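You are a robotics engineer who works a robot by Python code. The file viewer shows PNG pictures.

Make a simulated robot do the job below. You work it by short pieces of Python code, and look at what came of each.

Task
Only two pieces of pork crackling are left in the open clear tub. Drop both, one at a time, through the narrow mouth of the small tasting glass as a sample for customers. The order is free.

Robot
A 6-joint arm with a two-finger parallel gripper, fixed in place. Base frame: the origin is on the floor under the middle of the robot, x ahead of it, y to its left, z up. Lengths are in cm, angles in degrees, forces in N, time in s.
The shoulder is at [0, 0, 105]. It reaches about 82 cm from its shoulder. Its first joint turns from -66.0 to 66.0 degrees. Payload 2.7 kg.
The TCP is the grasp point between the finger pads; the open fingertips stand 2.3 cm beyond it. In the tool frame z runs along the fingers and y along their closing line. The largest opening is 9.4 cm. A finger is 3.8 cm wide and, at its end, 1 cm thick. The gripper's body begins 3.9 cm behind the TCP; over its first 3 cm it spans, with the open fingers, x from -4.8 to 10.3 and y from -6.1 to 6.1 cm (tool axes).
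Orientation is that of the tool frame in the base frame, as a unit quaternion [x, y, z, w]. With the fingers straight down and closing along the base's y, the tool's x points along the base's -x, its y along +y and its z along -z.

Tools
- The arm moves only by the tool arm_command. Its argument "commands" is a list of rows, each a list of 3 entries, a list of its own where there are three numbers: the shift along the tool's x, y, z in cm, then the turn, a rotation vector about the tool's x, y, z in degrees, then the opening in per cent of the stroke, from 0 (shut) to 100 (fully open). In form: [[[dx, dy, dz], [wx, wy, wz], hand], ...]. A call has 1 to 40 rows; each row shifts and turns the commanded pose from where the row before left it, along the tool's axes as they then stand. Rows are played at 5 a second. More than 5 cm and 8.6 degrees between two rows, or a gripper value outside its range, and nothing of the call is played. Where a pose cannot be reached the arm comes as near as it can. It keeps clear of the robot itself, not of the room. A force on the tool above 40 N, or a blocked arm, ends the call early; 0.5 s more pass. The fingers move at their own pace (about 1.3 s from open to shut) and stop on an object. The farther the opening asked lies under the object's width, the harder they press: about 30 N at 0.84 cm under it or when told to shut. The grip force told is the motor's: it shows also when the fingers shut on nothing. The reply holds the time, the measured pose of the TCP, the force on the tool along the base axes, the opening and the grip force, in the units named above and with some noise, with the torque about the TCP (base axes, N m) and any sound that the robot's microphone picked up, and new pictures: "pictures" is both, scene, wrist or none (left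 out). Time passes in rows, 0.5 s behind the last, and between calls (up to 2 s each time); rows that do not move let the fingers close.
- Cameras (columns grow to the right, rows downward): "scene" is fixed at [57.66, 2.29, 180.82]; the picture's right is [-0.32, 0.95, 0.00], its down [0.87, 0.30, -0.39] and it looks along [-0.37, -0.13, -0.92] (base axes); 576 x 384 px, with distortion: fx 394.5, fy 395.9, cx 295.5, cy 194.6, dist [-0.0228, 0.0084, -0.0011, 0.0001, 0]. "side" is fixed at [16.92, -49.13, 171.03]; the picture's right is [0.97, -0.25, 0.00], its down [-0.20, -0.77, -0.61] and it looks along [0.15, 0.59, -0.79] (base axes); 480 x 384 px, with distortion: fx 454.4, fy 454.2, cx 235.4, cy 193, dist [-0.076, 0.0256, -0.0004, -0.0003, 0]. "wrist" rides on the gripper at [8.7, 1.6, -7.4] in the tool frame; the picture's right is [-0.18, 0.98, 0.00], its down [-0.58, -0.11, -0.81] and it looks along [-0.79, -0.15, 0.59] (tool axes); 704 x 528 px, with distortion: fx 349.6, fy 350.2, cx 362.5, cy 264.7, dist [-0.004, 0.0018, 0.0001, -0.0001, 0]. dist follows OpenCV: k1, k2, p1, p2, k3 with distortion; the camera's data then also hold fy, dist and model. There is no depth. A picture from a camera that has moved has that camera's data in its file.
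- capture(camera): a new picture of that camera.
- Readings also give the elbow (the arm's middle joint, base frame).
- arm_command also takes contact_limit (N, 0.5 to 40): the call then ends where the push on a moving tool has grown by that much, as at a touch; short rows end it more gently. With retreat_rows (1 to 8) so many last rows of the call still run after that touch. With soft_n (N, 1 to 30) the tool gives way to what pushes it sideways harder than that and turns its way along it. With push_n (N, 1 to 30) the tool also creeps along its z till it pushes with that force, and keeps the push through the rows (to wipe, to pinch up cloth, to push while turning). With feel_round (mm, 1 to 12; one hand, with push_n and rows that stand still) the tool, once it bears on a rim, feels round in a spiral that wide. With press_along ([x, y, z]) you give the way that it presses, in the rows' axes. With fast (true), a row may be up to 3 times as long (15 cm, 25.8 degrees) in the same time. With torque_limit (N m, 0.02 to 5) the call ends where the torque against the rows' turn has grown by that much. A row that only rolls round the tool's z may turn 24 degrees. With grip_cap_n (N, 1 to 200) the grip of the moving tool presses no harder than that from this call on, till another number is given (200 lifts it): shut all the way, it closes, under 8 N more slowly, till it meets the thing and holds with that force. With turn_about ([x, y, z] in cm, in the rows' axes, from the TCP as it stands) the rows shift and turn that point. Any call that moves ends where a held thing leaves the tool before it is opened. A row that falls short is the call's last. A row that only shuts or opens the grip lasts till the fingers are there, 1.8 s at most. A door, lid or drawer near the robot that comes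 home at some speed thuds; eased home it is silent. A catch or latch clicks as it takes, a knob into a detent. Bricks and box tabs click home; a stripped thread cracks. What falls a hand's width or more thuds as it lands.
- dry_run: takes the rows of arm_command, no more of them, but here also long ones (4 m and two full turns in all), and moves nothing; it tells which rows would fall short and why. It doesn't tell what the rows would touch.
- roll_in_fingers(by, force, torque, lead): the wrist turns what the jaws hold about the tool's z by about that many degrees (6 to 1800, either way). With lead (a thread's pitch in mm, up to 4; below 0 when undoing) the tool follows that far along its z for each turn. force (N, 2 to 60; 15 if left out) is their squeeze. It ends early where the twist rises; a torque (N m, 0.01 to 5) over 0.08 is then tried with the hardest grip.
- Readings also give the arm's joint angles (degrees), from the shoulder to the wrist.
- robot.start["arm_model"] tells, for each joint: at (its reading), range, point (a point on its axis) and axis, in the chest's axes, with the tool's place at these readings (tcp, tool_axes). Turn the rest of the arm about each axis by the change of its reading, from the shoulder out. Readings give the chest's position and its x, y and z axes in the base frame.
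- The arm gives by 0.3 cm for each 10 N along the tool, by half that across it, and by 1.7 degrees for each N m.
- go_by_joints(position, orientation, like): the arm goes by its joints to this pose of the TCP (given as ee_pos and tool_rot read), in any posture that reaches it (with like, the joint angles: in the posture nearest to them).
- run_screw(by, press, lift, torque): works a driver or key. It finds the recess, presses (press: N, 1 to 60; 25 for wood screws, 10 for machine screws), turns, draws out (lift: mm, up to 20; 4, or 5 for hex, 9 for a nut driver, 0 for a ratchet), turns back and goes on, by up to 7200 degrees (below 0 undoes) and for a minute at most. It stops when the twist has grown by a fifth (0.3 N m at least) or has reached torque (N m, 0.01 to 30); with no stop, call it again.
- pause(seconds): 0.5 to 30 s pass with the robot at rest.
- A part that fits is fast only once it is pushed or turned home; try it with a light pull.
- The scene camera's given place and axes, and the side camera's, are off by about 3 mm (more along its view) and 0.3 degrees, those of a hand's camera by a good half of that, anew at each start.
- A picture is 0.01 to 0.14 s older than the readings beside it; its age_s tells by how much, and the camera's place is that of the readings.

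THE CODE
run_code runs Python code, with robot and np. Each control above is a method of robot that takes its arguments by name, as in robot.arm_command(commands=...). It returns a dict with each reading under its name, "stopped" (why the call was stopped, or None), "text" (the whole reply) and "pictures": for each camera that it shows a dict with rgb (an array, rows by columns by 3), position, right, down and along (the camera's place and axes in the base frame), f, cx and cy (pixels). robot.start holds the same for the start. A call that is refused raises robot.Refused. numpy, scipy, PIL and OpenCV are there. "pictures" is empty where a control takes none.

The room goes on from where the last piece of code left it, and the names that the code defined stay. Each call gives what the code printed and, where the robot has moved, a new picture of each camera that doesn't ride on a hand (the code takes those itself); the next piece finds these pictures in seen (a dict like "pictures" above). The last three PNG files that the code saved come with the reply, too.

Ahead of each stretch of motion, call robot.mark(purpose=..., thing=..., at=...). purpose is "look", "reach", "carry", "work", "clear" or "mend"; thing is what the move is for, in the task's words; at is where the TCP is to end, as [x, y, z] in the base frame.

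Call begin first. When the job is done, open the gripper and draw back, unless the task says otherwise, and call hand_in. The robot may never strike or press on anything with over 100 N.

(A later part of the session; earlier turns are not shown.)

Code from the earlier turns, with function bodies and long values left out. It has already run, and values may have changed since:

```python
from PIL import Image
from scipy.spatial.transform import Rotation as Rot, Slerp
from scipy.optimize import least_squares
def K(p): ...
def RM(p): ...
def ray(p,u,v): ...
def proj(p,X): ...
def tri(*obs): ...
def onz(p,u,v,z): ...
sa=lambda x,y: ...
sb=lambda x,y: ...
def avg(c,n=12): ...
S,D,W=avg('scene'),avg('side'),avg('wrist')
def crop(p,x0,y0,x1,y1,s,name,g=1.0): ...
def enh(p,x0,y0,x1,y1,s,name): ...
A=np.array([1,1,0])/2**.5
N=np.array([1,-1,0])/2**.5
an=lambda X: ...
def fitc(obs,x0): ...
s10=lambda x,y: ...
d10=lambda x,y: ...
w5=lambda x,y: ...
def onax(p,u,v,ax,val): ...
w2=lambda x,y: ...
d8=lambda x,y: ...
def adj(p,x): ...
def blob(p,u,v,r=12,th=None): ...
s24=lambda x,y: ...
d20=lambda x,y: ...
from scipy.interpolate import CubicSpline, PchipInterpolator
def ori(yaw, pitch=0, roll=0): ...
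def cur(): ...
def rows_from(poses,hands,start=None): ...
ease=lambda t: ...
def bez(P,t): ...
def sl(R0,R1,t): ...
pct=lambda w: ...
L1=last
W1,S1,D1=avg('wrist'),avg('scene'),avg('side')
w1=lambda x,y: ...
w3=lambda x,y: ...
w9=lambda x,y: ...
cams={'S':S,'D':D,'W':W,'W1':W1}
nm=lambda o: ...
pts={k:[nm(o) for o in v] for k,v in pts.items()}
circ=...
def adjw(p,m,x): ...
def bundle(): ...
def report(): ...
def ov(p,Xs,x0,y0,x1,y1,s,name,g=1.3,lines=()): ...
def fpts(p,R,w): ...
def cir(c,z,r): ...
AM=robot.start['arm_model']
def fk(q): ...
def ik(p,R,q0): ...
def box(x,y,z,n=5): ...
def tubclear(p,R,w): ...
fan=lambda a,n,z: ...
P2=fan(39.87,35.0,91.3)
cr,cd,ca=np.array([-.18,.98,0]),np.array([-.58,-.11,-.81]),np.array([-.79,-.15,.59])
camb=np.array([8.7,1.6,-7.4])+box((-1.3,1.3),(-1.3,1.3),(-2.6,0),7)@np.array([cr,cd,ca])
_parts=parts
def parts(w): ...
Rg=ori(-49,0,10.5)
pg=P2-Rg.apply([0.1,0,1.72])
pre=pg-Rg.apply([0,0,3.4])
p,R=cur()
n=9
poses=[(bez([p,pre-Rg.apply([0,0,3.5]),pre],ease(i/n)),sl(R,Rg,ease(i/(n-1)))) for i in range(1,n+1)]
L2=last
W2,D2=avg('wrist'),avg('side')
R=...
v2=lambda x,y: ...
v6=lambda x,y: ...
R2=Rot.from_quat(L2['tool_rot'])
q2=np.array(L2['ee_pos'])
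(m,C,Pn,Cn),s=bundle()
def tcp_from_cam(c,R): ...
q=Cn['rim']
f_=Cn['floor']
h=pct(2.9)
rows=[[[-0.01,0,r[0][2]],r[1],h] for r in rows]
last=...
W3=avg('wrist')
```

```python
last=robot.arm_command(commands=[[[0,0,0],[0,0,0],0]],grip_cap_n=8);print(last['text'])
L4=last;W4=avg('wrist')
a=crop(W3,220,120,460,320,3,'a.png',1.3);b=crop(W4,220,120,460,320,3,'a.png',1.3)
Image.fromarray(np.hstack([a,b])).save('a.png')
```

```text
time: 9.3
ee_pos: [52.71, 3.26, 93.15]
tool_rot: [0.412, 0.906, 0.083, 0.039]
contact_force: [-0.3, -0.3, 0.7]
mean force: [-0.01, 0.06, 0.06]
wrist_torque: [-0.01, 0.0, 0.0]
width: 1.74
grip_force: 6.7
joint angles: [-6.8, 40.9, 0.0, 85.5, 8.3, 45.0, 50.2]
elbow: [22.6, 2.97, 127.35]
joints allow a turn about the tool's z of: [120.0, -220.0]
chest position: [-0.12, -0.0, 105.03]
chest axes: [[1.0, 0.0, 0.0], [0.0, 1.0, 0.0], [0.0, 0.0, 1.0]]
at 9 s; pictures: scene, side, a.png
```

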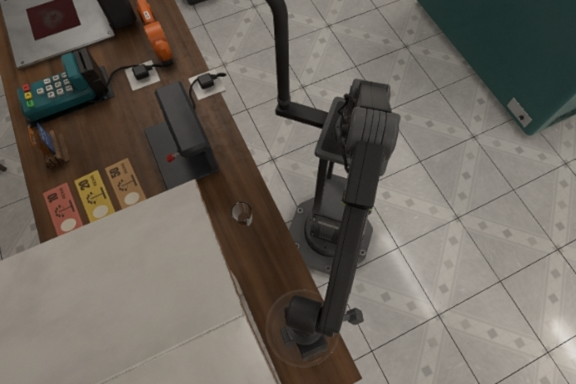

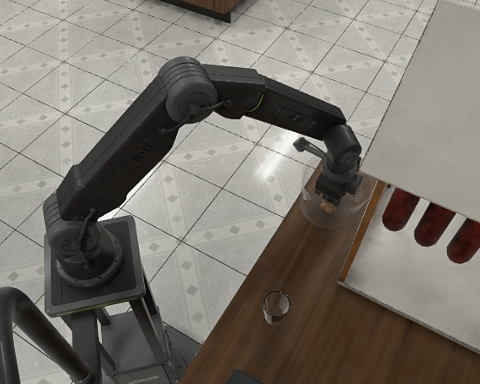

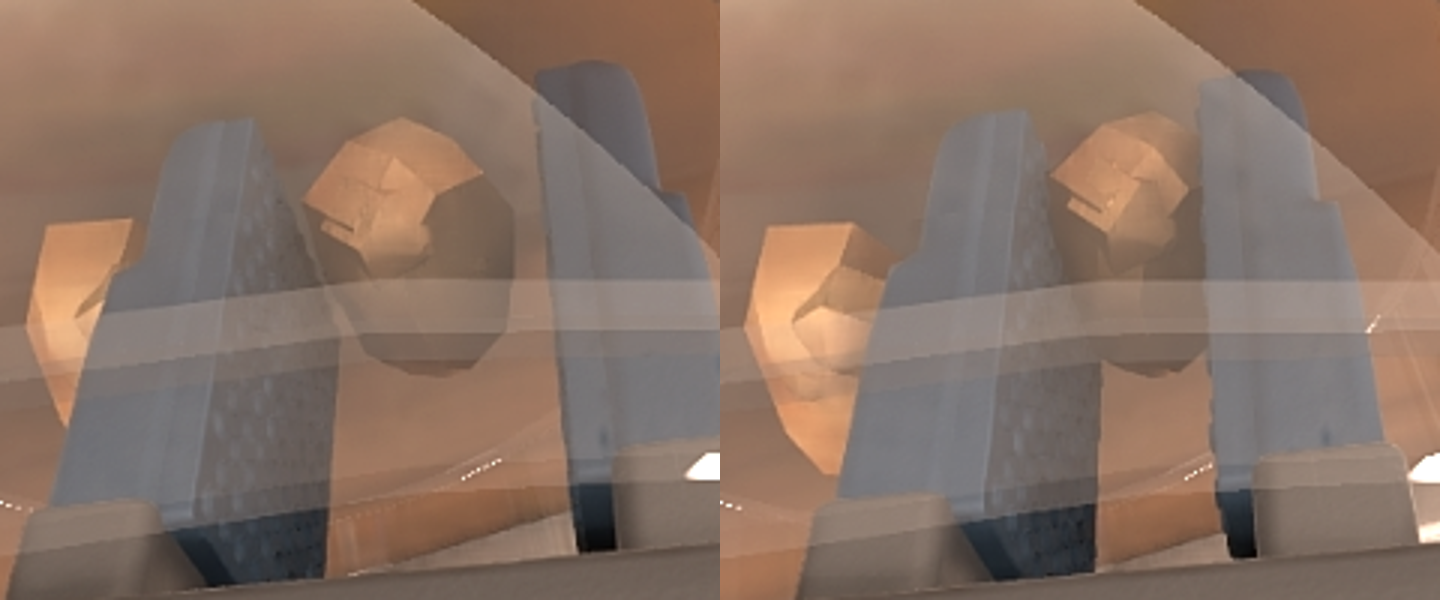

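```python
def links(q):
    Rr=Rot.identity();t=np.zeros(3);o=[]
    for a,pt,ax,qq in zip(AM['at'],AM['point'],AM['axis'],q):
        r=Rot.from_rotvec(np.array(ax)*np.radians(qq-a));t=t+Rr.apply(np.array(pt)-r.apply(pt));Rr=Rr*r;o.append((Rr,t+[0,0,105]))
    return o
fa=np.array(AM['axis'][4]);la=np.array(AM['axis'][5]);ua=np.cross(fa,la);wc=np.array(AM['point'][5])
fore=np.r_[wc+box((-32,3.2),(2.5,6.2),(-3.3,3.3),9)@np.array([fa,la,ua]),wc+np.array([[3.4*np.cos(t),y,3.4*np.sin(t)] for t in np.linspace(0,6.28,12) for y in(-3.4,0,3)])@np.array([fa,la,ua])]
def caseclear(X):
    a,n_,z=X@A,X@N,X[:,2]
    d1=np.hypot(np.maximum(np.maximum(21-a,a-52),0),np.maximum(43.6-n_,0))
    ac=np.clip(a,14.8,58);zr=141.3-abs(ac-36.4)*.555
    d2=np.sqrt((a-ac)**2+np.maximum(41.5-n_,0)**2+(np.maximum(zr-2-z,0)*.87)**2)
    d3=np.sqrt(np.maximum(a+3.5,0)**2+np.maximum(z-104.5,0)**2)
    return round(float(min(d1.min(),d2.min())),1),round(float(d3.min()),1)
def check(poses,w,q,held=True):
    for p,R in poses:
        q=ik(p,R,q);Rr,t=links(q)[4];X=np.r_[Rr.apply(fore)+t,p+R.apply(np.vstack(list(parts(w).values())))]
        tc=tubclear(p,R,w);tc2=tubclear(p+R.apply([0,0,.8]),R,w)
        print(an(p),q.round(0),caseclear(X),min(tc['body'],tc['box'],tc['cam']),tc2['fing'])
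G=Cn['glass'][:3].copy();G[2]=96.0
PC=np.array([0,0,1.85])
Rd=ori(-62,-45);hov=G+[0,0,3.8]-Rd.apply(PC)
def spline_path(way,n):
    way=np.array(way,float);s_=np.r_[0,np.cumsum(np.linalg.norm(np.diff(way,axis=0),axis=1))];f=PchipInterpolator(s_/s_[-1],np.c_[way@A,way@N,way[:,2]])
    def prof(t,a=.25):
        v=1/(1-a);return v*t*t/2/a if t<a else 1-v*(1-t)**2/2/a if t>1-a else v*(t-a/2)
    us=[prof(i/n) for i in range(1,n+1)]
    return [fan(*f(u)) for u in us],us
def carry(p,R,hov,Rd,n=26):
    h=an(hov)
    ps,us=spline_path([p,p-R.apply([0,0,5]),fan(35.5,34.6,103.3),fan(29,33.3,105.3),fan(17,32.5,104.6),fan(10.5,34.5,102.7),hov],n)
    return [(q,sl(R,Rd,ease((u-.3)/.7)**1.3)) for q,u in zip(ps,us)]
p,R=cur();poses=carry(p,R,hov,Rd);check(poses,2,last['joint angles'])
rows=rows_from(poses,[0]*len(poses));print(robot.dry_run(commands=rows)['text'])
```

```text
[39.57 34.97 93.32] [-7. 41. -0. 85.  8. 45. 50.] (3.8, 30.0) 0.36 1.58
[39.54 34.96 93.83] [-7. 40. -0. 85.  8. 46. 51.] (3.8, 30.0) 0.42 1.63
[39.44 34.96 94.66] [-7. 39. -0. 85.  8. 47. 51.] (3.8, 30.1) 0.64 1.76
[39.24 34.94 95.8 ] [-7. 38. -0. 85.  8. 48. 51.] (3.8, 30.2) 1.65 2.0
[38.91 34.91 97.21] [-6. 36. -0. 85.  8. 50. 51.] (3.8, 30.3) 2.18 2.36
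[38.39 34.87 98.9 ] [-6. 34. -0. 86.  8. 52. 51.] (3.9, 30.5) 3.19 2.88
[ 37.44  34.79 100.95] [-6. 31.  0. 86.  7. 54. 50.] (3.9, 30.6) 4.95 3.7
[ 36.18  34.67 102.72] [-5. 29.  0. 88.  7. 56. 50.] (4.1, 30.8) 6.68 3.25
[ 34.7   34.47 103.76] [-4. 26. -0. 90.  8. 56. 49.] (4.3, 30.8) 7.78 2.38
[ 32.77  34.04 104.59] [-2. 23. -0. 93.  8. 56. 47.] (4.7, 30.8) 8.92 2.19
[ 30.61  33.55 105.15] [-1. 20. -0. 96.  9. 57. 46.] (5.1, 28.7) 9.86 2.86
[ 28.5   33.25 105.3 ] [ 1. 18. -0. 99. 10. 58. 43.] (5.1, 26.7) 10.33 3.36
[ 26.4   33.04 105.26] [  4.  16.  -0. 100.  12.  60.  40.] (4.6, 24.6) 10.53 3.66
[ 24.26  32.85 105.17] [  7.  16.  -0. 101.  14.  64.  38.] (3.9, 22.4) 10.58 4.79
[ 22.11  32.69 105.05] [ 11.  16.  -0. 101.  17.  68.  35.] (4.0, 20.2) 10.84 6.48
[ 19.98  32.57 104.88] [ 14.  17.  -0. 101.  19.  73.  33.] (2.6, 18.0) 11.44 8.4
[ 17.88  32.51 104.69] [ 18.  19.  -0. 100.  20.  79.  31.] (1.6, 15.8) 12.35 10.39
[ 15.81  32.58 104.42] [22. 21. -0. 99. 21. 84. 29.] (1.9, 13.6) 13.53 12.4
[ 13.65  33.05 103.9 ] [25. 23. -0. 97. 21. 89. 27.] (3.2, 11.3) 14.98 14.43
[ 11.71  33.8  103.24] [29. 27. -0. 95. 21. 93. 26.] (4.0, 9.1) 16.44 16.18
[ 10.42  34.56 102.66] [31. 29. -0. 93. 21. 95. 25.] (5.5, 7.6) 17.43 17.27
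[  9.59  35.48 102.14] [32. 32. -0. 90. 20. 97. 25.] (6.2, 6.6) 18.08 17.89
[  9.05  36.45 101.71] [33. 34. -0. 88. 20. 98. 24.] (6.7, 5.9) 18.53 18.3
[  8.72  37.22 101.38] [34. 36. -0. 86. 20. 99. 24.] (7.1, 5.5) 18.81 18.56
[  8.55  37.69 101.18] [ 34.  37.  -0.  85.  20. 100.  24.] (7.3, 5.3) 18.97 18.7
[  8.5   37.86 101.11] [ 34.  37.  -0.  84.  20. 100.  24.] (7.4, 5.2) 19.02 18.75
every row is in reach
at 9 s; pictures: scene, side
```

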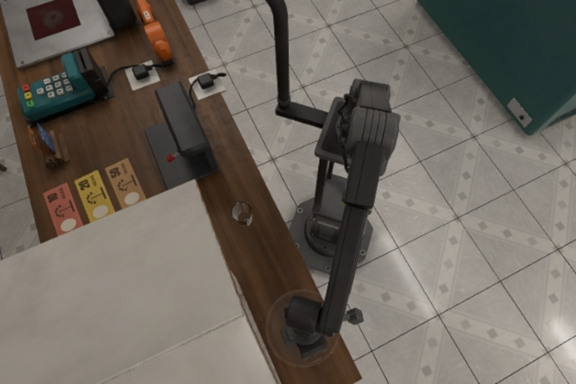

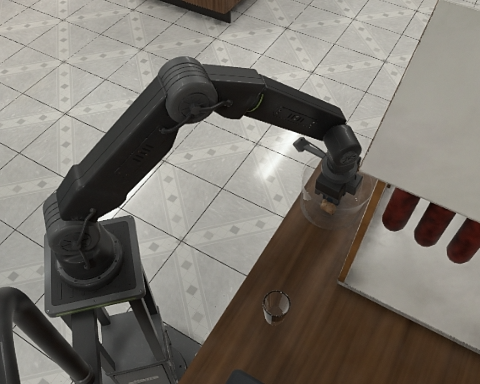

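```python
def carry(p,R,hov,Rd,n=26):
    ps,us=spline_path([p,p-R.apply([0,0,5]),fan(35.5,34.6,103.3),fan(29,33.3,105.3),fan(17,32.5,104.6),fan(10.5,34.5,102.7),hov],n)
    return [(q,sl(R,Rd,ease((u-.38)/.68)**1.4/ease(.62/.68)**1.4)) for q,u in zip(ps,us)]
def mins(poses,w,q):
    o=[]
    for p,R in poses:
        q=ik(p,R,q);Rr,t=links(q)[4];X=np.r_[Rr.apply(fore)+t,p+R.apply(np.vstack(list(parts(w).values())))];o.append(caseclear(X)[0])
    return o
p,R=cur();poses=carry(p,R,hov,Rd);mm=mins(poses,2,last['joint angles']);print(mm)
rows=rows_from(poses,[0]*len(poses));t=robot.dry_run(commands=rows)['text'];print(t,max(np.linalg.norm(r[1]) for r in rows))
if min(mm)>3 and 'every row' in t:
    robot.mark(purpose='carry',thing='first piece of pork crackling to the tasting glass',at=(hov-[0,0,1.8]).round(1).tolist())
    last=robot.arm_command(commands=rows);print(last['text'],hov)
    L5=last;W5,S5,D5=avg('wrist'),avg('scene'),avg('side')
    ov(W5,[],0,0,704,528,2,'a.png',1.1,[cir(G,G[2],2.2),cir(G,G[2],2.52),cir(G,90,1.85)]);crop(W5,250,110,450,310,6,'b.png',1.3);crop(D5,230,200,400,350,7,'c.png',1.4)
```

```text
[3.8, 3.8, 3.8, 3.8, 3.8, 3.9, 3.9, 4.1, 4.3, 4.7, 5.2, 5.5, 5.5, 5.4, 5.1, 4.5, 4.1, 2.8, 3.2, 3.8, 5.0, 6.1, 6.6, 7.0, 7.3, 7.4]
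every row is in reach 6.390631575986837
at 9 s; pictures: scene, side
```

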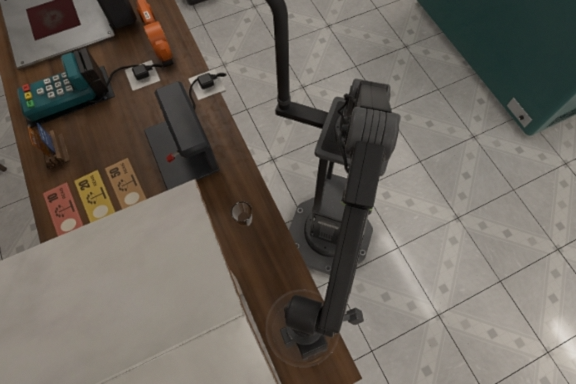

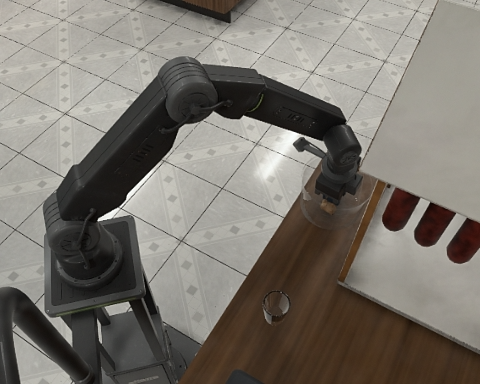

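```python
def carry(p,R,hov,Rd,n=26,a1=35.5):
    ps,us=spline_path([p,p-R.apply([0,0,5]),fan(a1,34.6,103.3),fan(29,33.1,105.3),fan(16,31.7,104.4),fan(10.2,34.0,102.7),hov],n)
    return [(q,sl(R,Rd,ease((u-.39)/.69)**1.4/ease(.61/.69)**1.4)) for q,u in zip(ps,us)]
p,R=cur();poses=carry(p,R,hov,Rd);mm=mins(poses,2,last['joint angles']);print(mm)
rows=rows_from(poses,[0]*len(poses));t=robot.dry_run(commands=rows)['text'];print(t,max(np.linalg.norm(r[1]) for r in rows))
if min(mm)>3 and 'every row' in t:
    robot.mark(purpose='carry',thing='first piece of pork crackling to the tasting glass',at=(hov-[0,0,1.8]).round(1).tolist())
    last=robot.arm_command(commands=rows);print(last['text'],hov)
    L5=last;W5,S5,D5=avg('wrist'),avg('scene'),avg('side')
    ov(W5,[],0,0,704,528,2,'a.png',1.1,[cir(G,G[2],2.2),cir(G,G[2],2.52),cir(G,90,1.85)]);crop(W5,250,110,450,310,6,'b.png',1.3);crop(D5,230,200,400,350,7,'c.png',1.4)
```

```text
[3.8, 3.8, 3.8, 3.8, 3.8, 3.9, 3.9, 4.1, 4.3, 4.8, 5.4, 5.7, 6.0, 6.0, 5.8, 5.1, 4.9, 4.1, 3.6, 4.5, 5.2, 6.3, 6.7, 7.1, 7.3, 7.4]
every row is in reach 6.399036712662305
time: 14.8
ee_pos: [32.83, -20.84, 100.94]
tool_rot: [0.475, 0.793, 0.195, -0.327]
contact_force: [0.5, 0.8, 0.0]
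wrist_torque: [0.03, 0.0, -0.04]
width: 1.74
grip_force: 6.3
joint angles: [34.1, 37.2, 0.0, 84.0, 19.5, 99.7, 23.8]
elbow: [17.53, -12.19, 128.82]
joints allow a turn about the tool's z of: [140.0, -190.0]
chest position: [-0.12, -0.0, 105.03]
chest axes: [[1.0, 0.0, 0.0], [0.0, 1.0, 0.0], [0.0, 0.0, 1.0]] [ 32.77615417 -20.75970762 101.10814755]
at 15 s; pictures: scene, side, a.png, b.png, c.png
```

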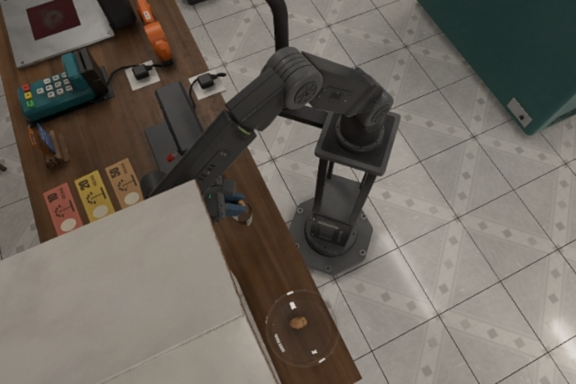

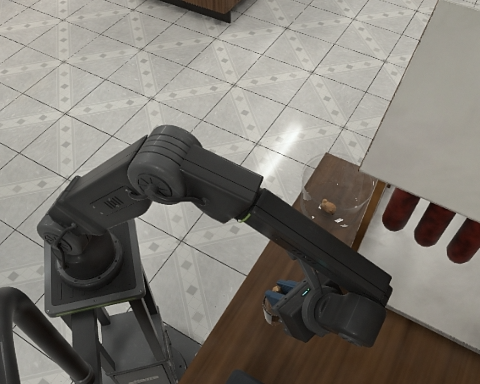

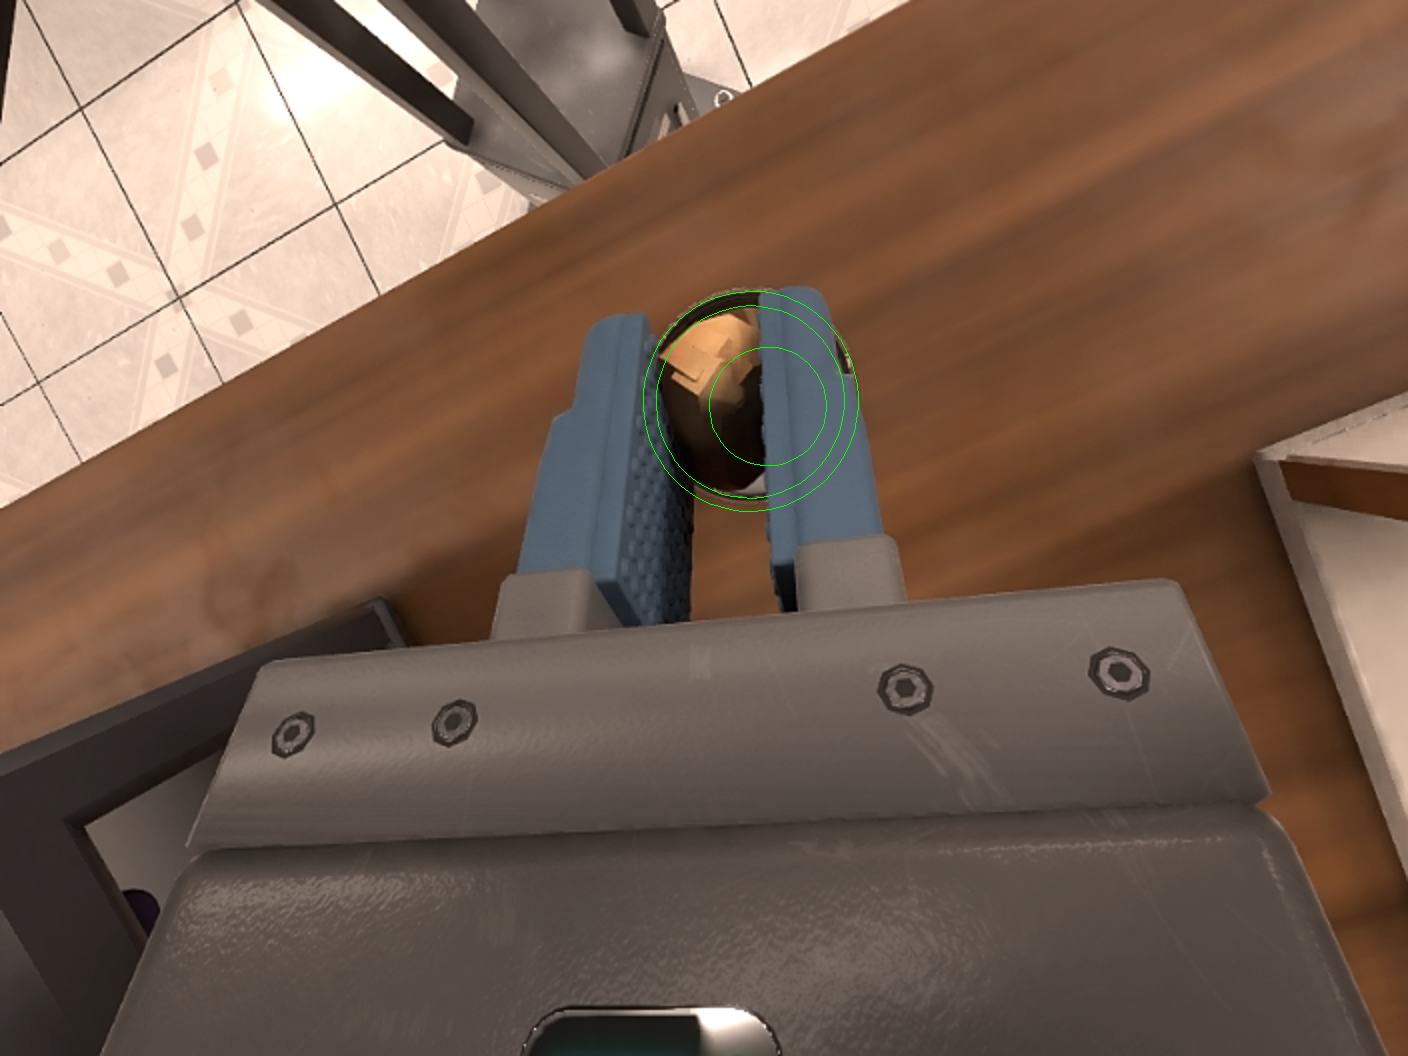

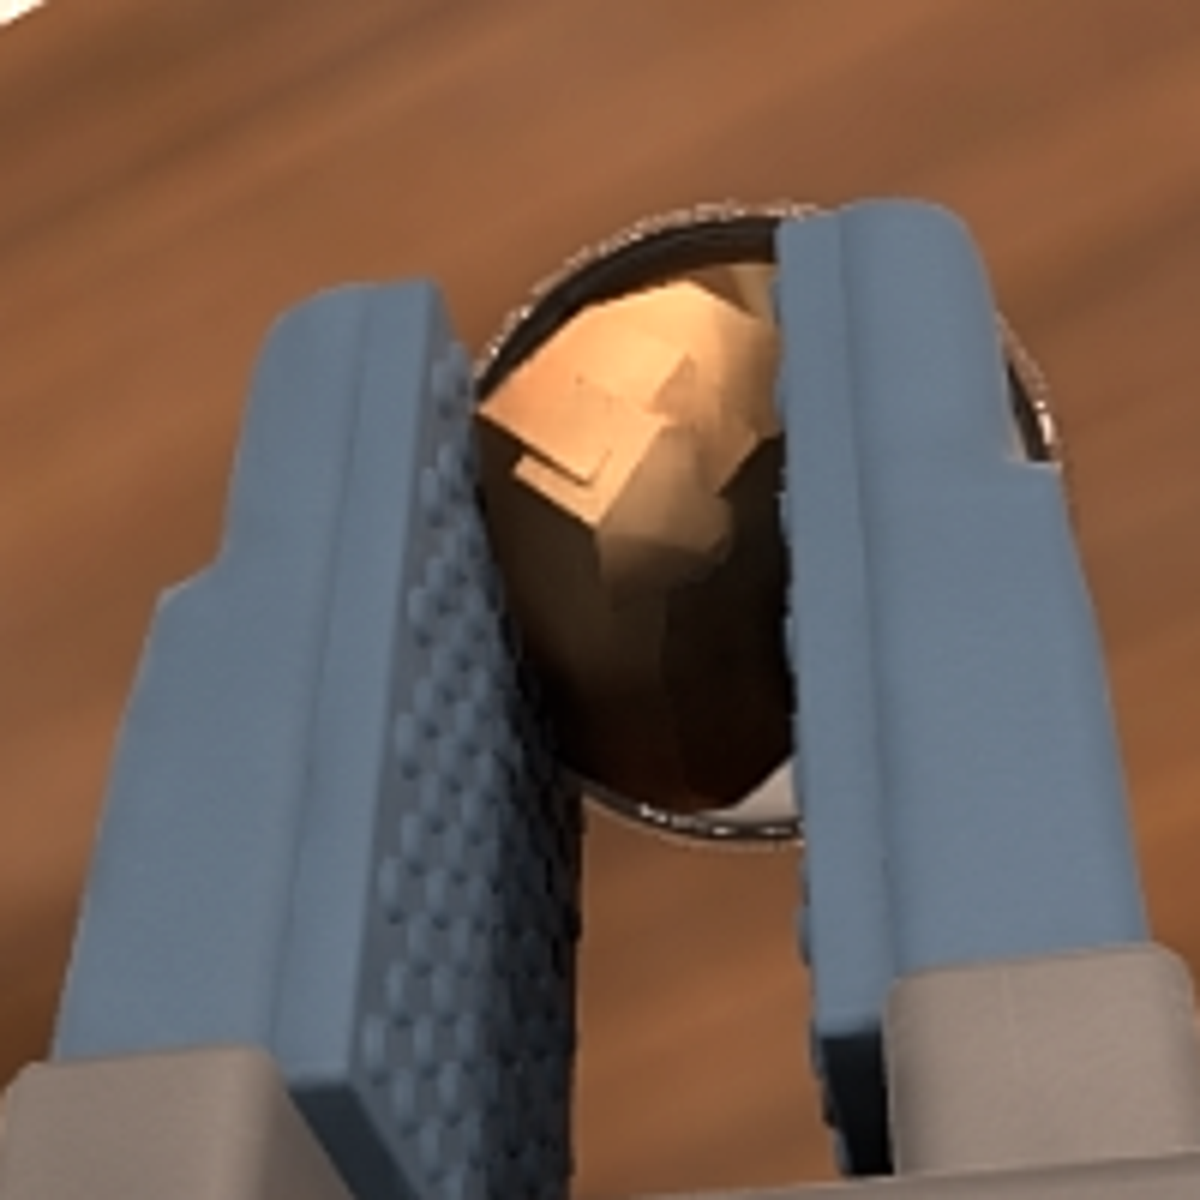

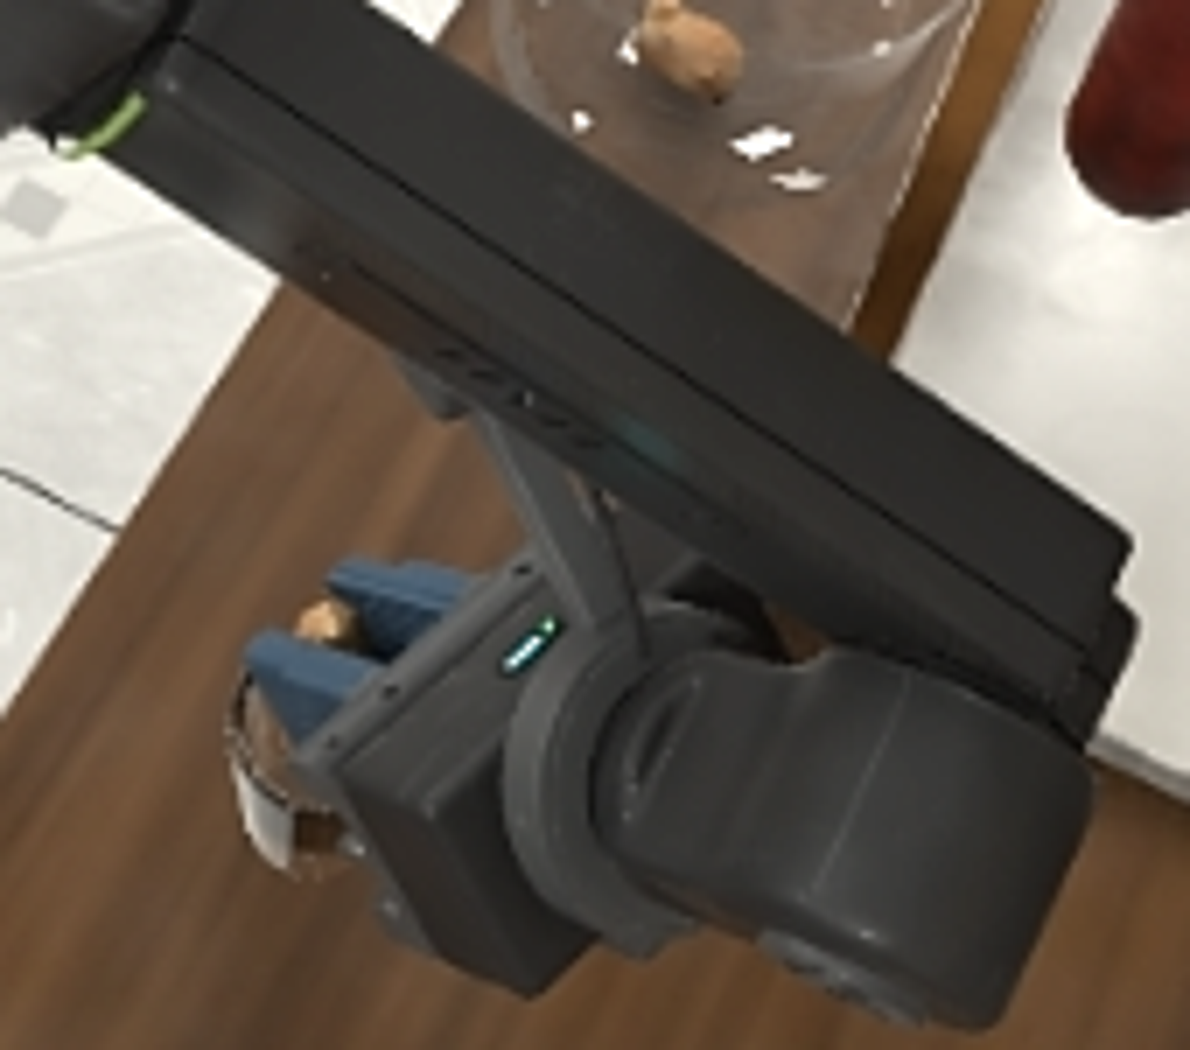

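```python
W5a=adjw(W5,m,np.zeros(6))
def rimfit(cam,pp,z):
    X=np.array([onz(cam,u,v,z)[:2] for u,v in pp]);r=least_squares(lambda x:np.linalg.norm(X-x[:2],axis=1)-x[2],[32,-19.6,2.5]);return r.x,r.fun.round(2)
pp=[(250+x/6-.5,110+y/6-.5) for x,y in [(475,362),(520,300),(600,238),(700,203),(800,202),(1005,320),(1052,410),(790,846),(700,843),(600,805)]]
for z in(95.6,95.9):print(rimfit(W5a,pp,z))
p,R=cur();pc=tcp_from_cam(W5,R);print('tcp',p,pc,fk(last['joint angles'])[0]);print('piece',pc+R.apply(PC))
zc=(pc+R.apply(PC))[2]
print('piece ends',onz(W5a,250+680/6-.5,110+280/6-.5,zc+.6),onz(W5a,250+690/6-.5,110+812/6-.5,zc-.6))
print('low',(p+R.apply(parts(2.1)['fing']))[:,2].min())
print('counter z from case corner',tri((W5a,1255/2-.5,456/2-.5),(C['W1'],403/2-.5,413/2-.5),(C['W'],204/2-.5,100+178/2-.5)))
```

```text
(array([ 32.06164644, -19.38691205,   2.5309798 ]), array([ 0.02,  0.01, -0.  , -0.01, -0.02,  0.01,  0.  ,  0.01,  0.  ,
       -0.02]))
(array([ 32.09227422, -19.3837429 ,   2.48596614]), array([ 0.02,  0.01, -0.  , -0.01, -0.02,  0.01,  0.  ,  0.01,  0.  ,
       -0.02]))
tcp [ 32.83 -20.84 100.94] [ 32.83166931 -20.90355375 101.10156514] [ 32.75893951 -20.88319511 101.05872462]
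piece [ 32.21457814 -19.75604538  99.78820189]
piece ends [ 31.71174437 -18.18406732 100.38820189] [ 32.72152486 -21.1337706   99.18820189]
low 97.96628623572684
counter z from case corner (array([ 45.94, -15.91,  90.28]), [0.04, 0.07, 0.1])
at 15 s; pictures: none, as the robot has not moved
```

```python
p,R=cur();d=np.array([-0.15,0.38,-1.55]);n=4
poses=[(p+d*ease(i/n),R) for i in range(1,n+1)]
robot.mark(purpose='carry',thing='first piece of pork crackling into the tasting glass',at=(p+d).round(1).tolist())
last=robot.arm_command(commands=rows_from(poses,[0]*n),contact_limit=3);print(last['text'])
L6=last;W6=avg('wrist',6)
if not last['stopped']:
    robot.mark(purpose='clear',thing='first piece of pork crackling',at=(p+d).round(1).tolist())
    last=robot.arm_command(commands=[[[0,0,0],[0,0,0],pct(3.3)]]);print(last['text'])
L7=last;W7,S7,D7=avg('wrist'),avg('scene'),avg('side')
a=crop(W6,270,120,450,300,4,'a.png',1.4);b=crop(W7,270,120,450,300,4,'a.png',1.6)
Image.fromarray(np.hstack([a,b])).save('a.png')
a=crop(S7,215,185,265,235,14,'b.png',1.8);b=crop(D7,250,280,300,330,14,'b.png',1.6)
Image.fromarray(np.hstack([a,b])).save('b.png')
```

```text
time: 16.1
ee_pos: [32.74, -20.54, 99.49]
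tool_rot: [0.475, 0.793, 0.196, -0.328]
contact_force: [-0.4, 0.3, -0.3]
wrist_torque: [-0.01, -0.01, -0.04]
width: 1.74
grip_force: 6.7
joint angles: [33.7, 38.1, 0.0, 85.6, 19.6, 97.1, 23.3]
elbow: [18.33, -12.33, 128.24]
joints allow a turn about the tool's z of: [140.0, -190.0]
chest position: [-0.12, -0.0, 105.03]
chest axes: [[1.0, 0.0, 0.0], [0.0, 1.0, 0.0], [0.0, 0.0, 1.0]]
time: 16.9
ee_pos: [32.73, -20.53, 99.49]
tool_rot: [0.475, 0.793, 0.196, -0.328]
contact_force: [0.4, -0.6, 0.1]
mean force: [0.1, 0.48, -0.15]
wrist_torque: [-0.05, 0.05, 0.02]
width: 3.31
grip_force: 0.1
joint angles: [33.7, 38.1, 0.0, 85.7, 19.6, 97.1, 23.3]
elbow: [18.54, -12.2, 128.37]
joints allow a turn about the tool's z of: [140.0, -190.0]
chest position: [-0.12, -0.0, 105.03]
chest axes: [[1.0, 0.0, 0.0], [0.0, 1.0, 0.0], [0.0, 0.0, 1.0]]
at 17 s; pictures: scene, side, a.png, b.png
```

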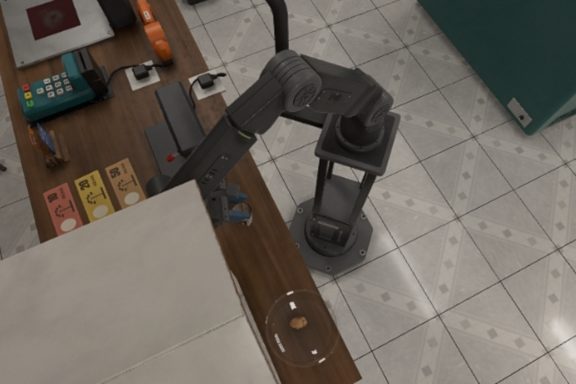

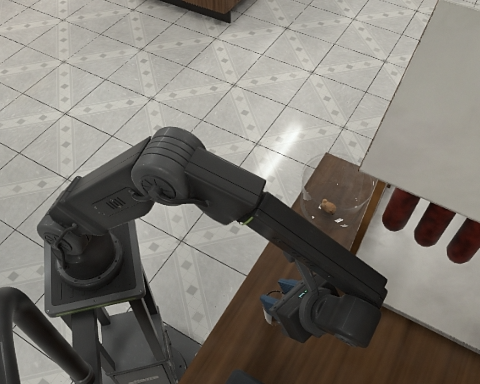

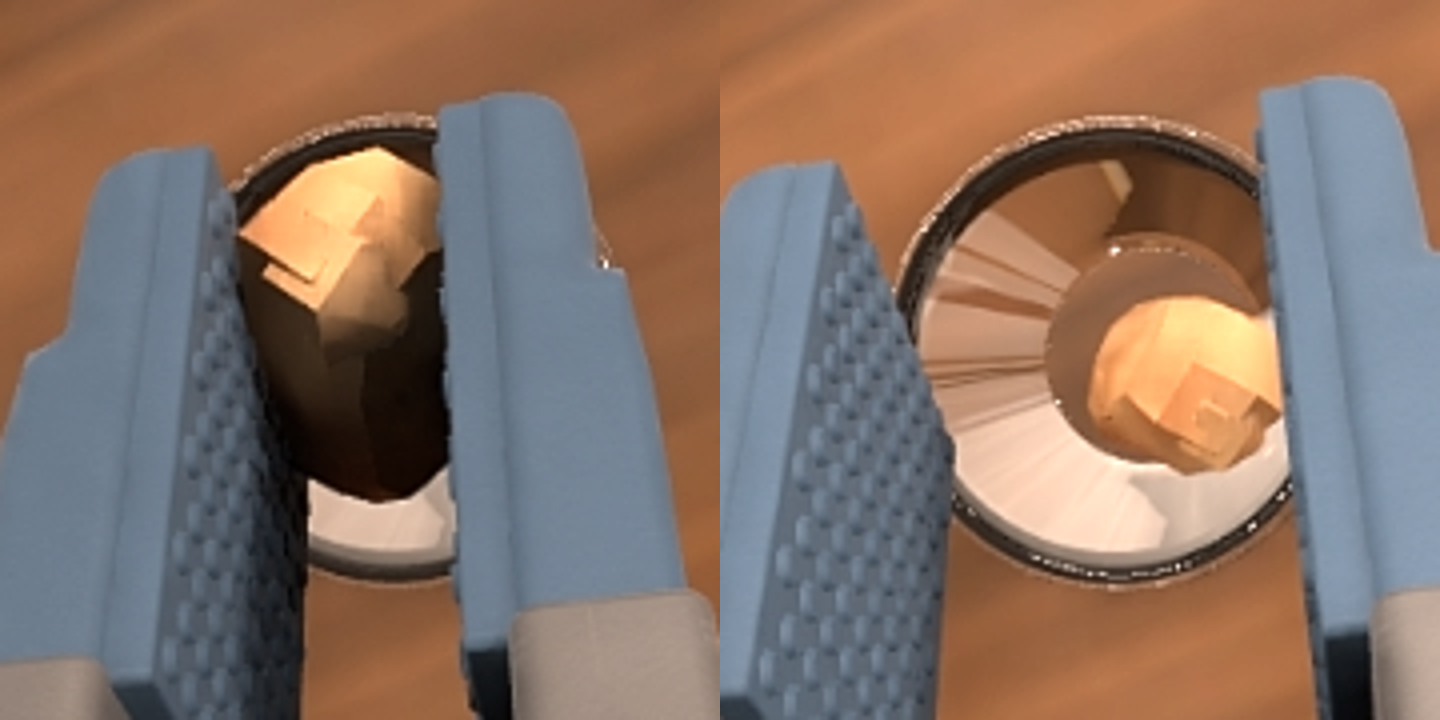

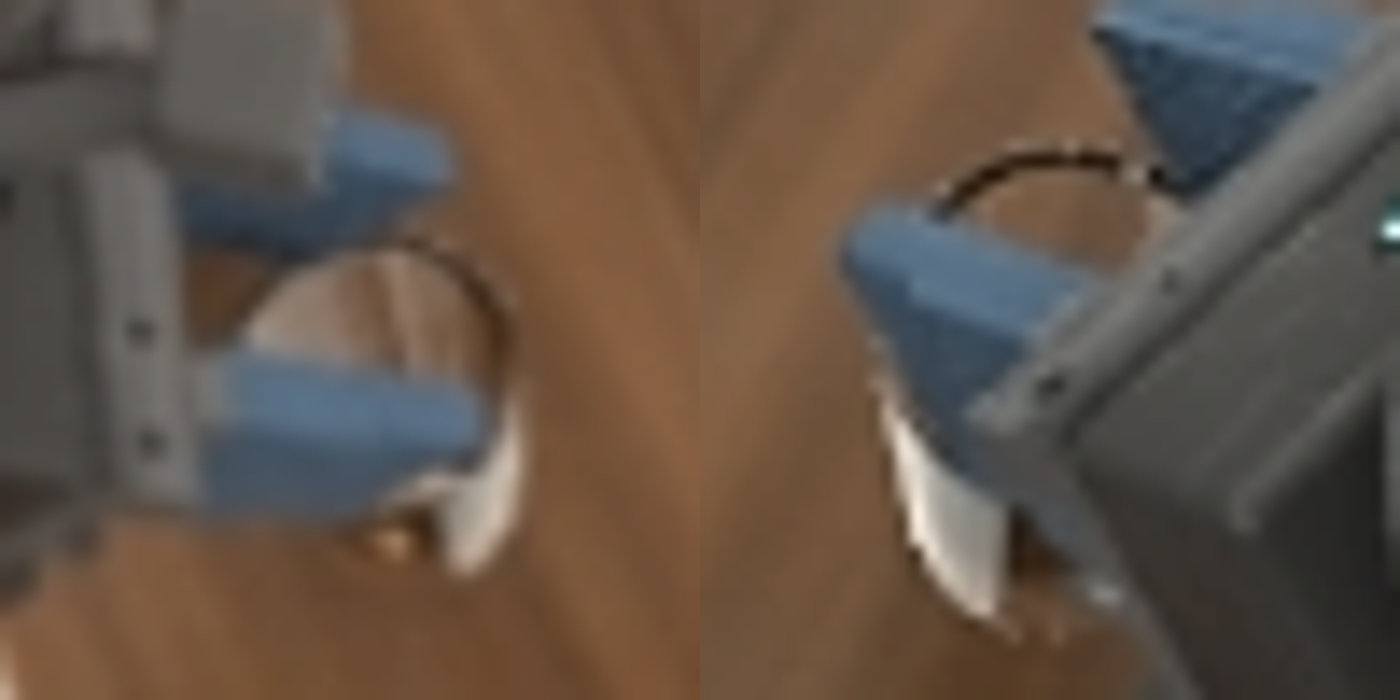

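```python
W8=avg('wrist');crop(W8,305,140,425,275,9,'a.png',1.3)
W8a=adjw(W8,m,np.zeros(6));print(W8a['position'])
e4=lambda x,y:(270+(x-720)/4-.5,120+y/4-.5)
print(rimfit(W8a,[e4(*q) for q in[(897,290),(930,212),(1020,135),(1120,115),(1200,132),(1255,170),(1290,515),(1200,577),(1120,588),(1030,570),(960,520)]],95.9))
print(rimfit(W8a,[e4(*q) for q in[(920,330),(955,235),(1040,170),(1120,157),(1200,178),(1280,480),(1200,537),(1120,552),(1030,530),(960,470)]],95.6))
print(rimfit(W8a,[e4(*q) for q in[(1045,350),(1075,280),(1115,252),(1180,250),(1240,280),(1057,402),(1100,448),(1150,463)]],91.3))
print(rimfit(W8a,[e4(*q) for q in[(1090,400),(1105,335),(1140,300),(1190,293),(1265,318),(1280,410),(1235,468),(1185,470),(1120,440)]],93.6))
for roll in(-5,-6,-7):
    R=ori(-56,0,roll);p=fan(36.03,35.24,91.25)-R.apply([0,0,1.72]);print('p1',roll,tubclear(p,R,3.3),an(p))
```

```text
[ 33.78383657 -18.69870538 110.93806432]
(array([ 32.21744681, -19.39090522,   2.48786982]), array([-0.01,  0.03,  0.04,  0.01, -0.01, -0.07,  0.03,  0.04, -0.01,
       -0.01, -0.04]))
(array([ 32.19447173, -19.40339703,   2.15352834]), array([ 0.04,  0.05,  0.01, -0.03, -0.05,  0.08,  0.01, -0.03, -0.04,
       -0.03]))
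(array([ 32.24426265, -19.35612771,   1.50889529]), array([ 0.03,  0.  , -0.  , -0.05,  0.04,  0.  , -0.01, -0.01]))
(array([ 32.9400996 , -19.43236972,   1.1555032 ]), array([ 0.08,  0.02,  0.  , -0.09,  0.04,  0.01,  0.05, -0.08, -0.05]))
p1 -5 {'body': 0.37, 'box': 0.86, 'cam': 1.32, 'fing': 1.74, 'low': 90.45} [36.18 35.27 92.96]
p1 -6 {'body': 0.46, 'box': 0.93, 'cam': 1.32, 'fing': 1.74, 'low': 90.4} [36.21 35.27 92.96]
p1 -7 {'body': 0.56, 'box': 1.0, 'cam': 1.32, 'fing': 1.74, 'low': 90.36} [36.24 35.28 92.96]
at 17 s; pictures: a.png
```

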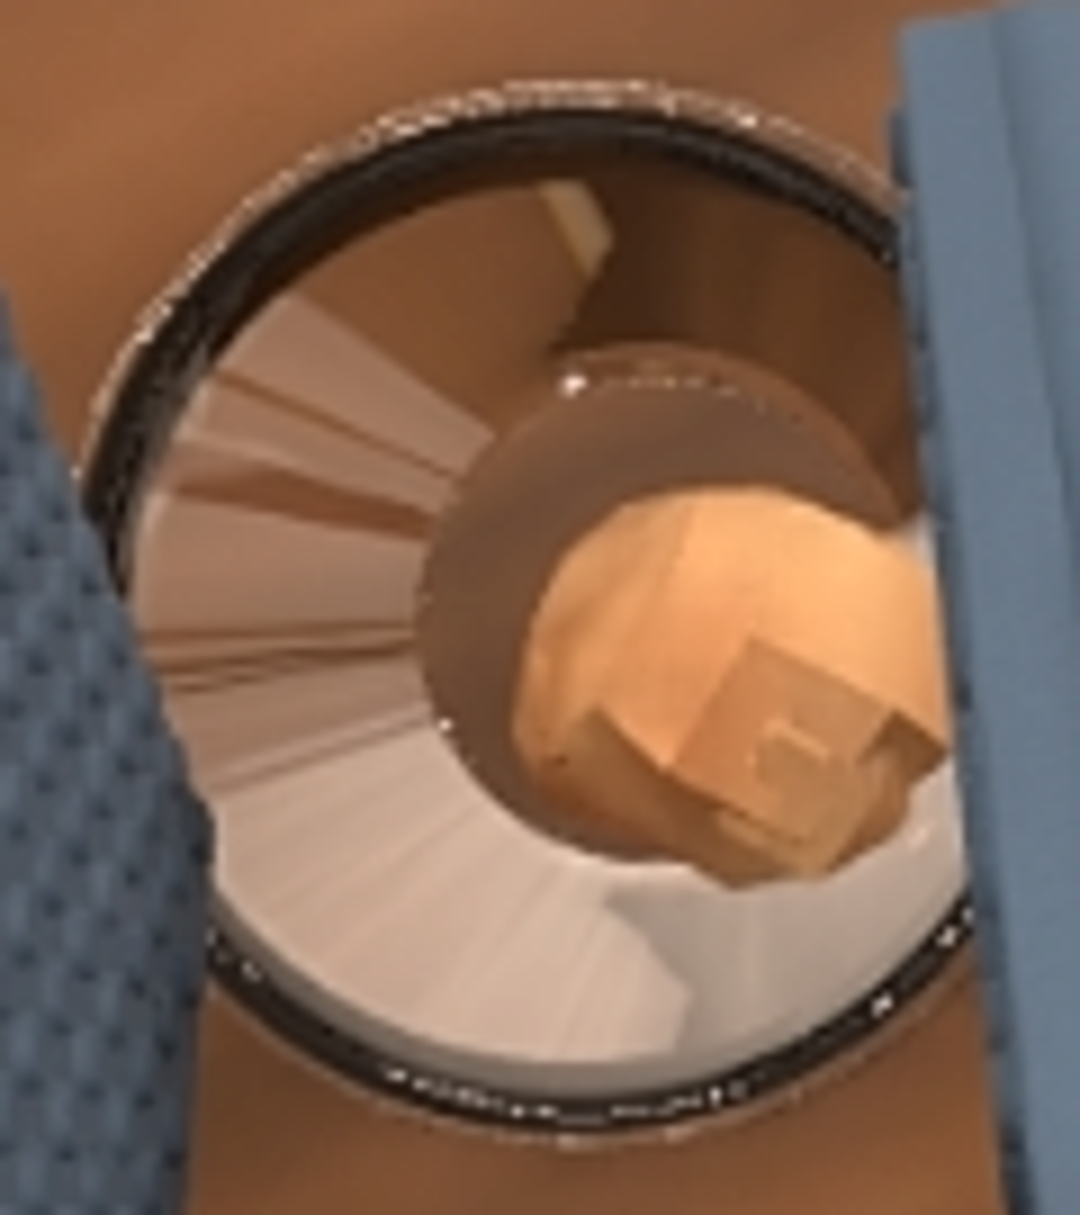

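```python
P1=fan(36.03,35.24,91.25);Rg=ori(-56,0,-5.5);pg=P1-Rg.apply([0,0,1.72]);pre=pg-Rg.apply([0,0,3.5])
p,R=cur();n=21
ps,us=spline_path([p,fan(9.1,36.3,101.6),fan(11,33.7,103),fan(16,31.9,104.0),fan(29,33.5,104.7),fan(35.3,35.0,102.7),pre-Rg.apply([0,0,2.8]),pre],n)
poses=[(q,sl(R,Rg,1-(1-ease((u+.1)/.66))**1.4/(1-ease(.1/.66))**1.4)) for q,u in zip(ps,us)]
check(poses,3.3,last['joint angles'])
mm=mins(poses,3.3,last['joint angles'])
rows=rows_from(poses,[pct(3.3)]*n);t=robot.dry_run(commands=rows)['text'];mr=max(np.linalg.norm(r[1]) for r in rows);print(t,mr)
tcl=min(min(v for k,v in tubclear(a,b,3.3).items()) for a,b in poses);print(tcl)
if min(mm)>3 and 'every row' in t and mr<8.5 and tcl>1.2:
    robot.mark(purpose='reach',thing='second piece of pork crackling',at=pg.round(1).tolist())
    last=robot.arm_command(commands=rows);print(last['text'],pre)
    L9=last;W9,S9,D9=avg('wrist'),avg('scene'),avg('side')
    ov(W9,[P1],0,0,704,528,2,'a.png',1.1)
    a=crop(S9,222,193,262,233,18,'b.png',1.8);b=crop(D9,255,285,295,325,18,'b.png',1.6)
    Image.fromarray(np.hstack([a,b])).save('b.png')
```

```text
[ 8.64 37.56 99.72] [34. 38. -0. 86. 19. 97. 23.] (7.6, 5.3) 18.36 17.97
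[  8.72  37.22 100.37] [33. 36. -0. 87. 19. 96. 24.] (7.1, 5.5) 18.36 17.91
[  8.97  36.59 101.3 ] [32. 33. -0. 90. 18. 94. 24.] (6.1, 6.1) 18.25 17.75
[  9.53  35.47 102.16] [30. 28. -0. 94. 16. 90. 26.] (4.9, 7.1) 17.8 17.39
[ 10.78  33.87 102.91] [ 26.  22.  -0. 100.  14.  83.  28.] (4.1, 8.8) 16.74 16.5
[ 12.7   32.74 103.49] [ 21.  17.  -0. 105.  11.  76.  33.] (3.2, 11.0) 15.18 14.98
[ 15.09  31.98 103.9 ] [ 15.  14.  -0. 108.   6.  70.  40.] (4.9, 13.8) 13.35 12.92
[ 17.43  31.93 104.13] [ 10.  13.  -0. 109.   2.  66.  46.] (5.4, 16.3) 11.72 10.74
[ 19.81  32.11 104.32] [  5.  13.  -0. 108.  -1.  65.  51.] (5.6, 18.9) 10.36 8.49
[ 22.23  32.4  104.48] [  2.  15.  -0. 105.  -3.  64.  55.] (5.8, 21.4) 9.42 6.22
[ 24.66  32.76 104.6 ] [ -0.  18.  -0. 101.  -3.  65.  58.] (5.5, 23.8) 9.05 4.07
[ 27.06  33.17 104.68] [-2. 21. -0. 97. -3. 67. 59.] (5.1, 26.2) 9.13 2.53
[ 29.4   33.57 104.69] [-4. 24. -0. 92. -3. 69. 61.] (4.7, 28.5) 9.37 2.39
[ 31.92  34.13 104.27] [-5. 28. -0. 87. -3. 70. 62.] (4.2, 30.9) 9.2 2.35
[ 34.24  34.72 103.4 ] [-6. 32. -0. 82. -3. 71. 63.] (3.6, 30.8) 8.55 1.59
[ 35.76  35.12 102.15] [-7. 35. -0. 79. -3. 71. 64.] (3.2, 30.6) 7.13 1.76
[ 36.67  35.36 100.12] [-7. 38. -0. 78. -3. 69. 64.] (2.9, 30.5) 4.95 2.45
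[36.78 35.39 98.52] [-7. 39. -0. 78. -3. 67. 65.] (2.9, 30.3) 3.48 2.46
[36.7  35.37 97.38] [-7. 40. -0. 79. -3. 65. 65.] (2.9, 30.3) 2.64 2.33
[36.58 35.35 96.68] [-7. 41. -0. 80. -3. 64. 65.] (2.9, 30.2) 2.19 2.18
[36.52 35.34 96.45] [-7. 41. -0. 80. -3. 64. 65.] (3.0, 30.2) 1.96 2.12
every row is in reach 8.323053130312216
1.96
at 17 s; pictures: scene, side
```

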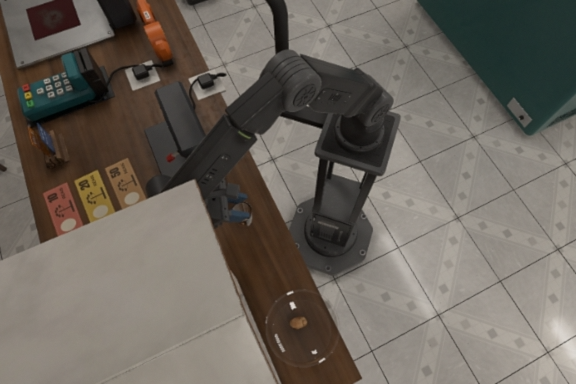

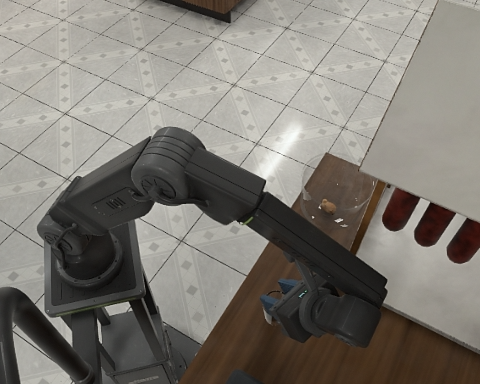

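```python
robot.mark(purpose='reach',thing='second piece of pork crackling',at=pg.round(1).tolist())
last=robot.arm_command(commands=rows);print(last['text'],pre)
L9=last;W9,S9,D9=avg('wrist'),avg('scene'),avg('side')
ov(W9,[P1,Pn['v1a'],Pn['v1b'],Pn['k1'],Pn['v1l']],0,0,704,528,2,'a.png',1.1,[cir(Cn['floor'],90.11,6.44)])
a=crop(S9,222,193,262,233,18,'b.png',1.8);b=crop(D9,255,285,295,325,18,'b.png',1.6)
Image.fromarray(np.hstack([a,b])).save('b.png')
crop(W9,290,80,420,210,8,'c.png',1.3)
```

```text
time: 21.5
ee_pos: [50.77, 0.88, 96.47]
tool_rot: [0.471, 0.881, -0.04, -0.024]
contact_force: [-0.4, -0.6, -0.3]
wrist_torque: [-0.01, 0.01, -0.01]
width: 3.31
grip_force: 0.0
joint angles: [-7.2, 40.6, 0.0, 80.3, -2.4, 64.1, 64.5]
elbow: [22.98, 3.05, 127.78]
joints allow a turn about the tool's z of: [100.0, -230.0]
chest position: [-0.12, -0.0, 105.03]
chest axes: [[1.0, 0.0, 0.0], [0.0, 1.0, 0.0], [0.0, 0.0, 1.0]] [50.81028009  0.83838686 96.44596816]
at 22 s; pictures: scene, side, a.png, b.png, c.png
```

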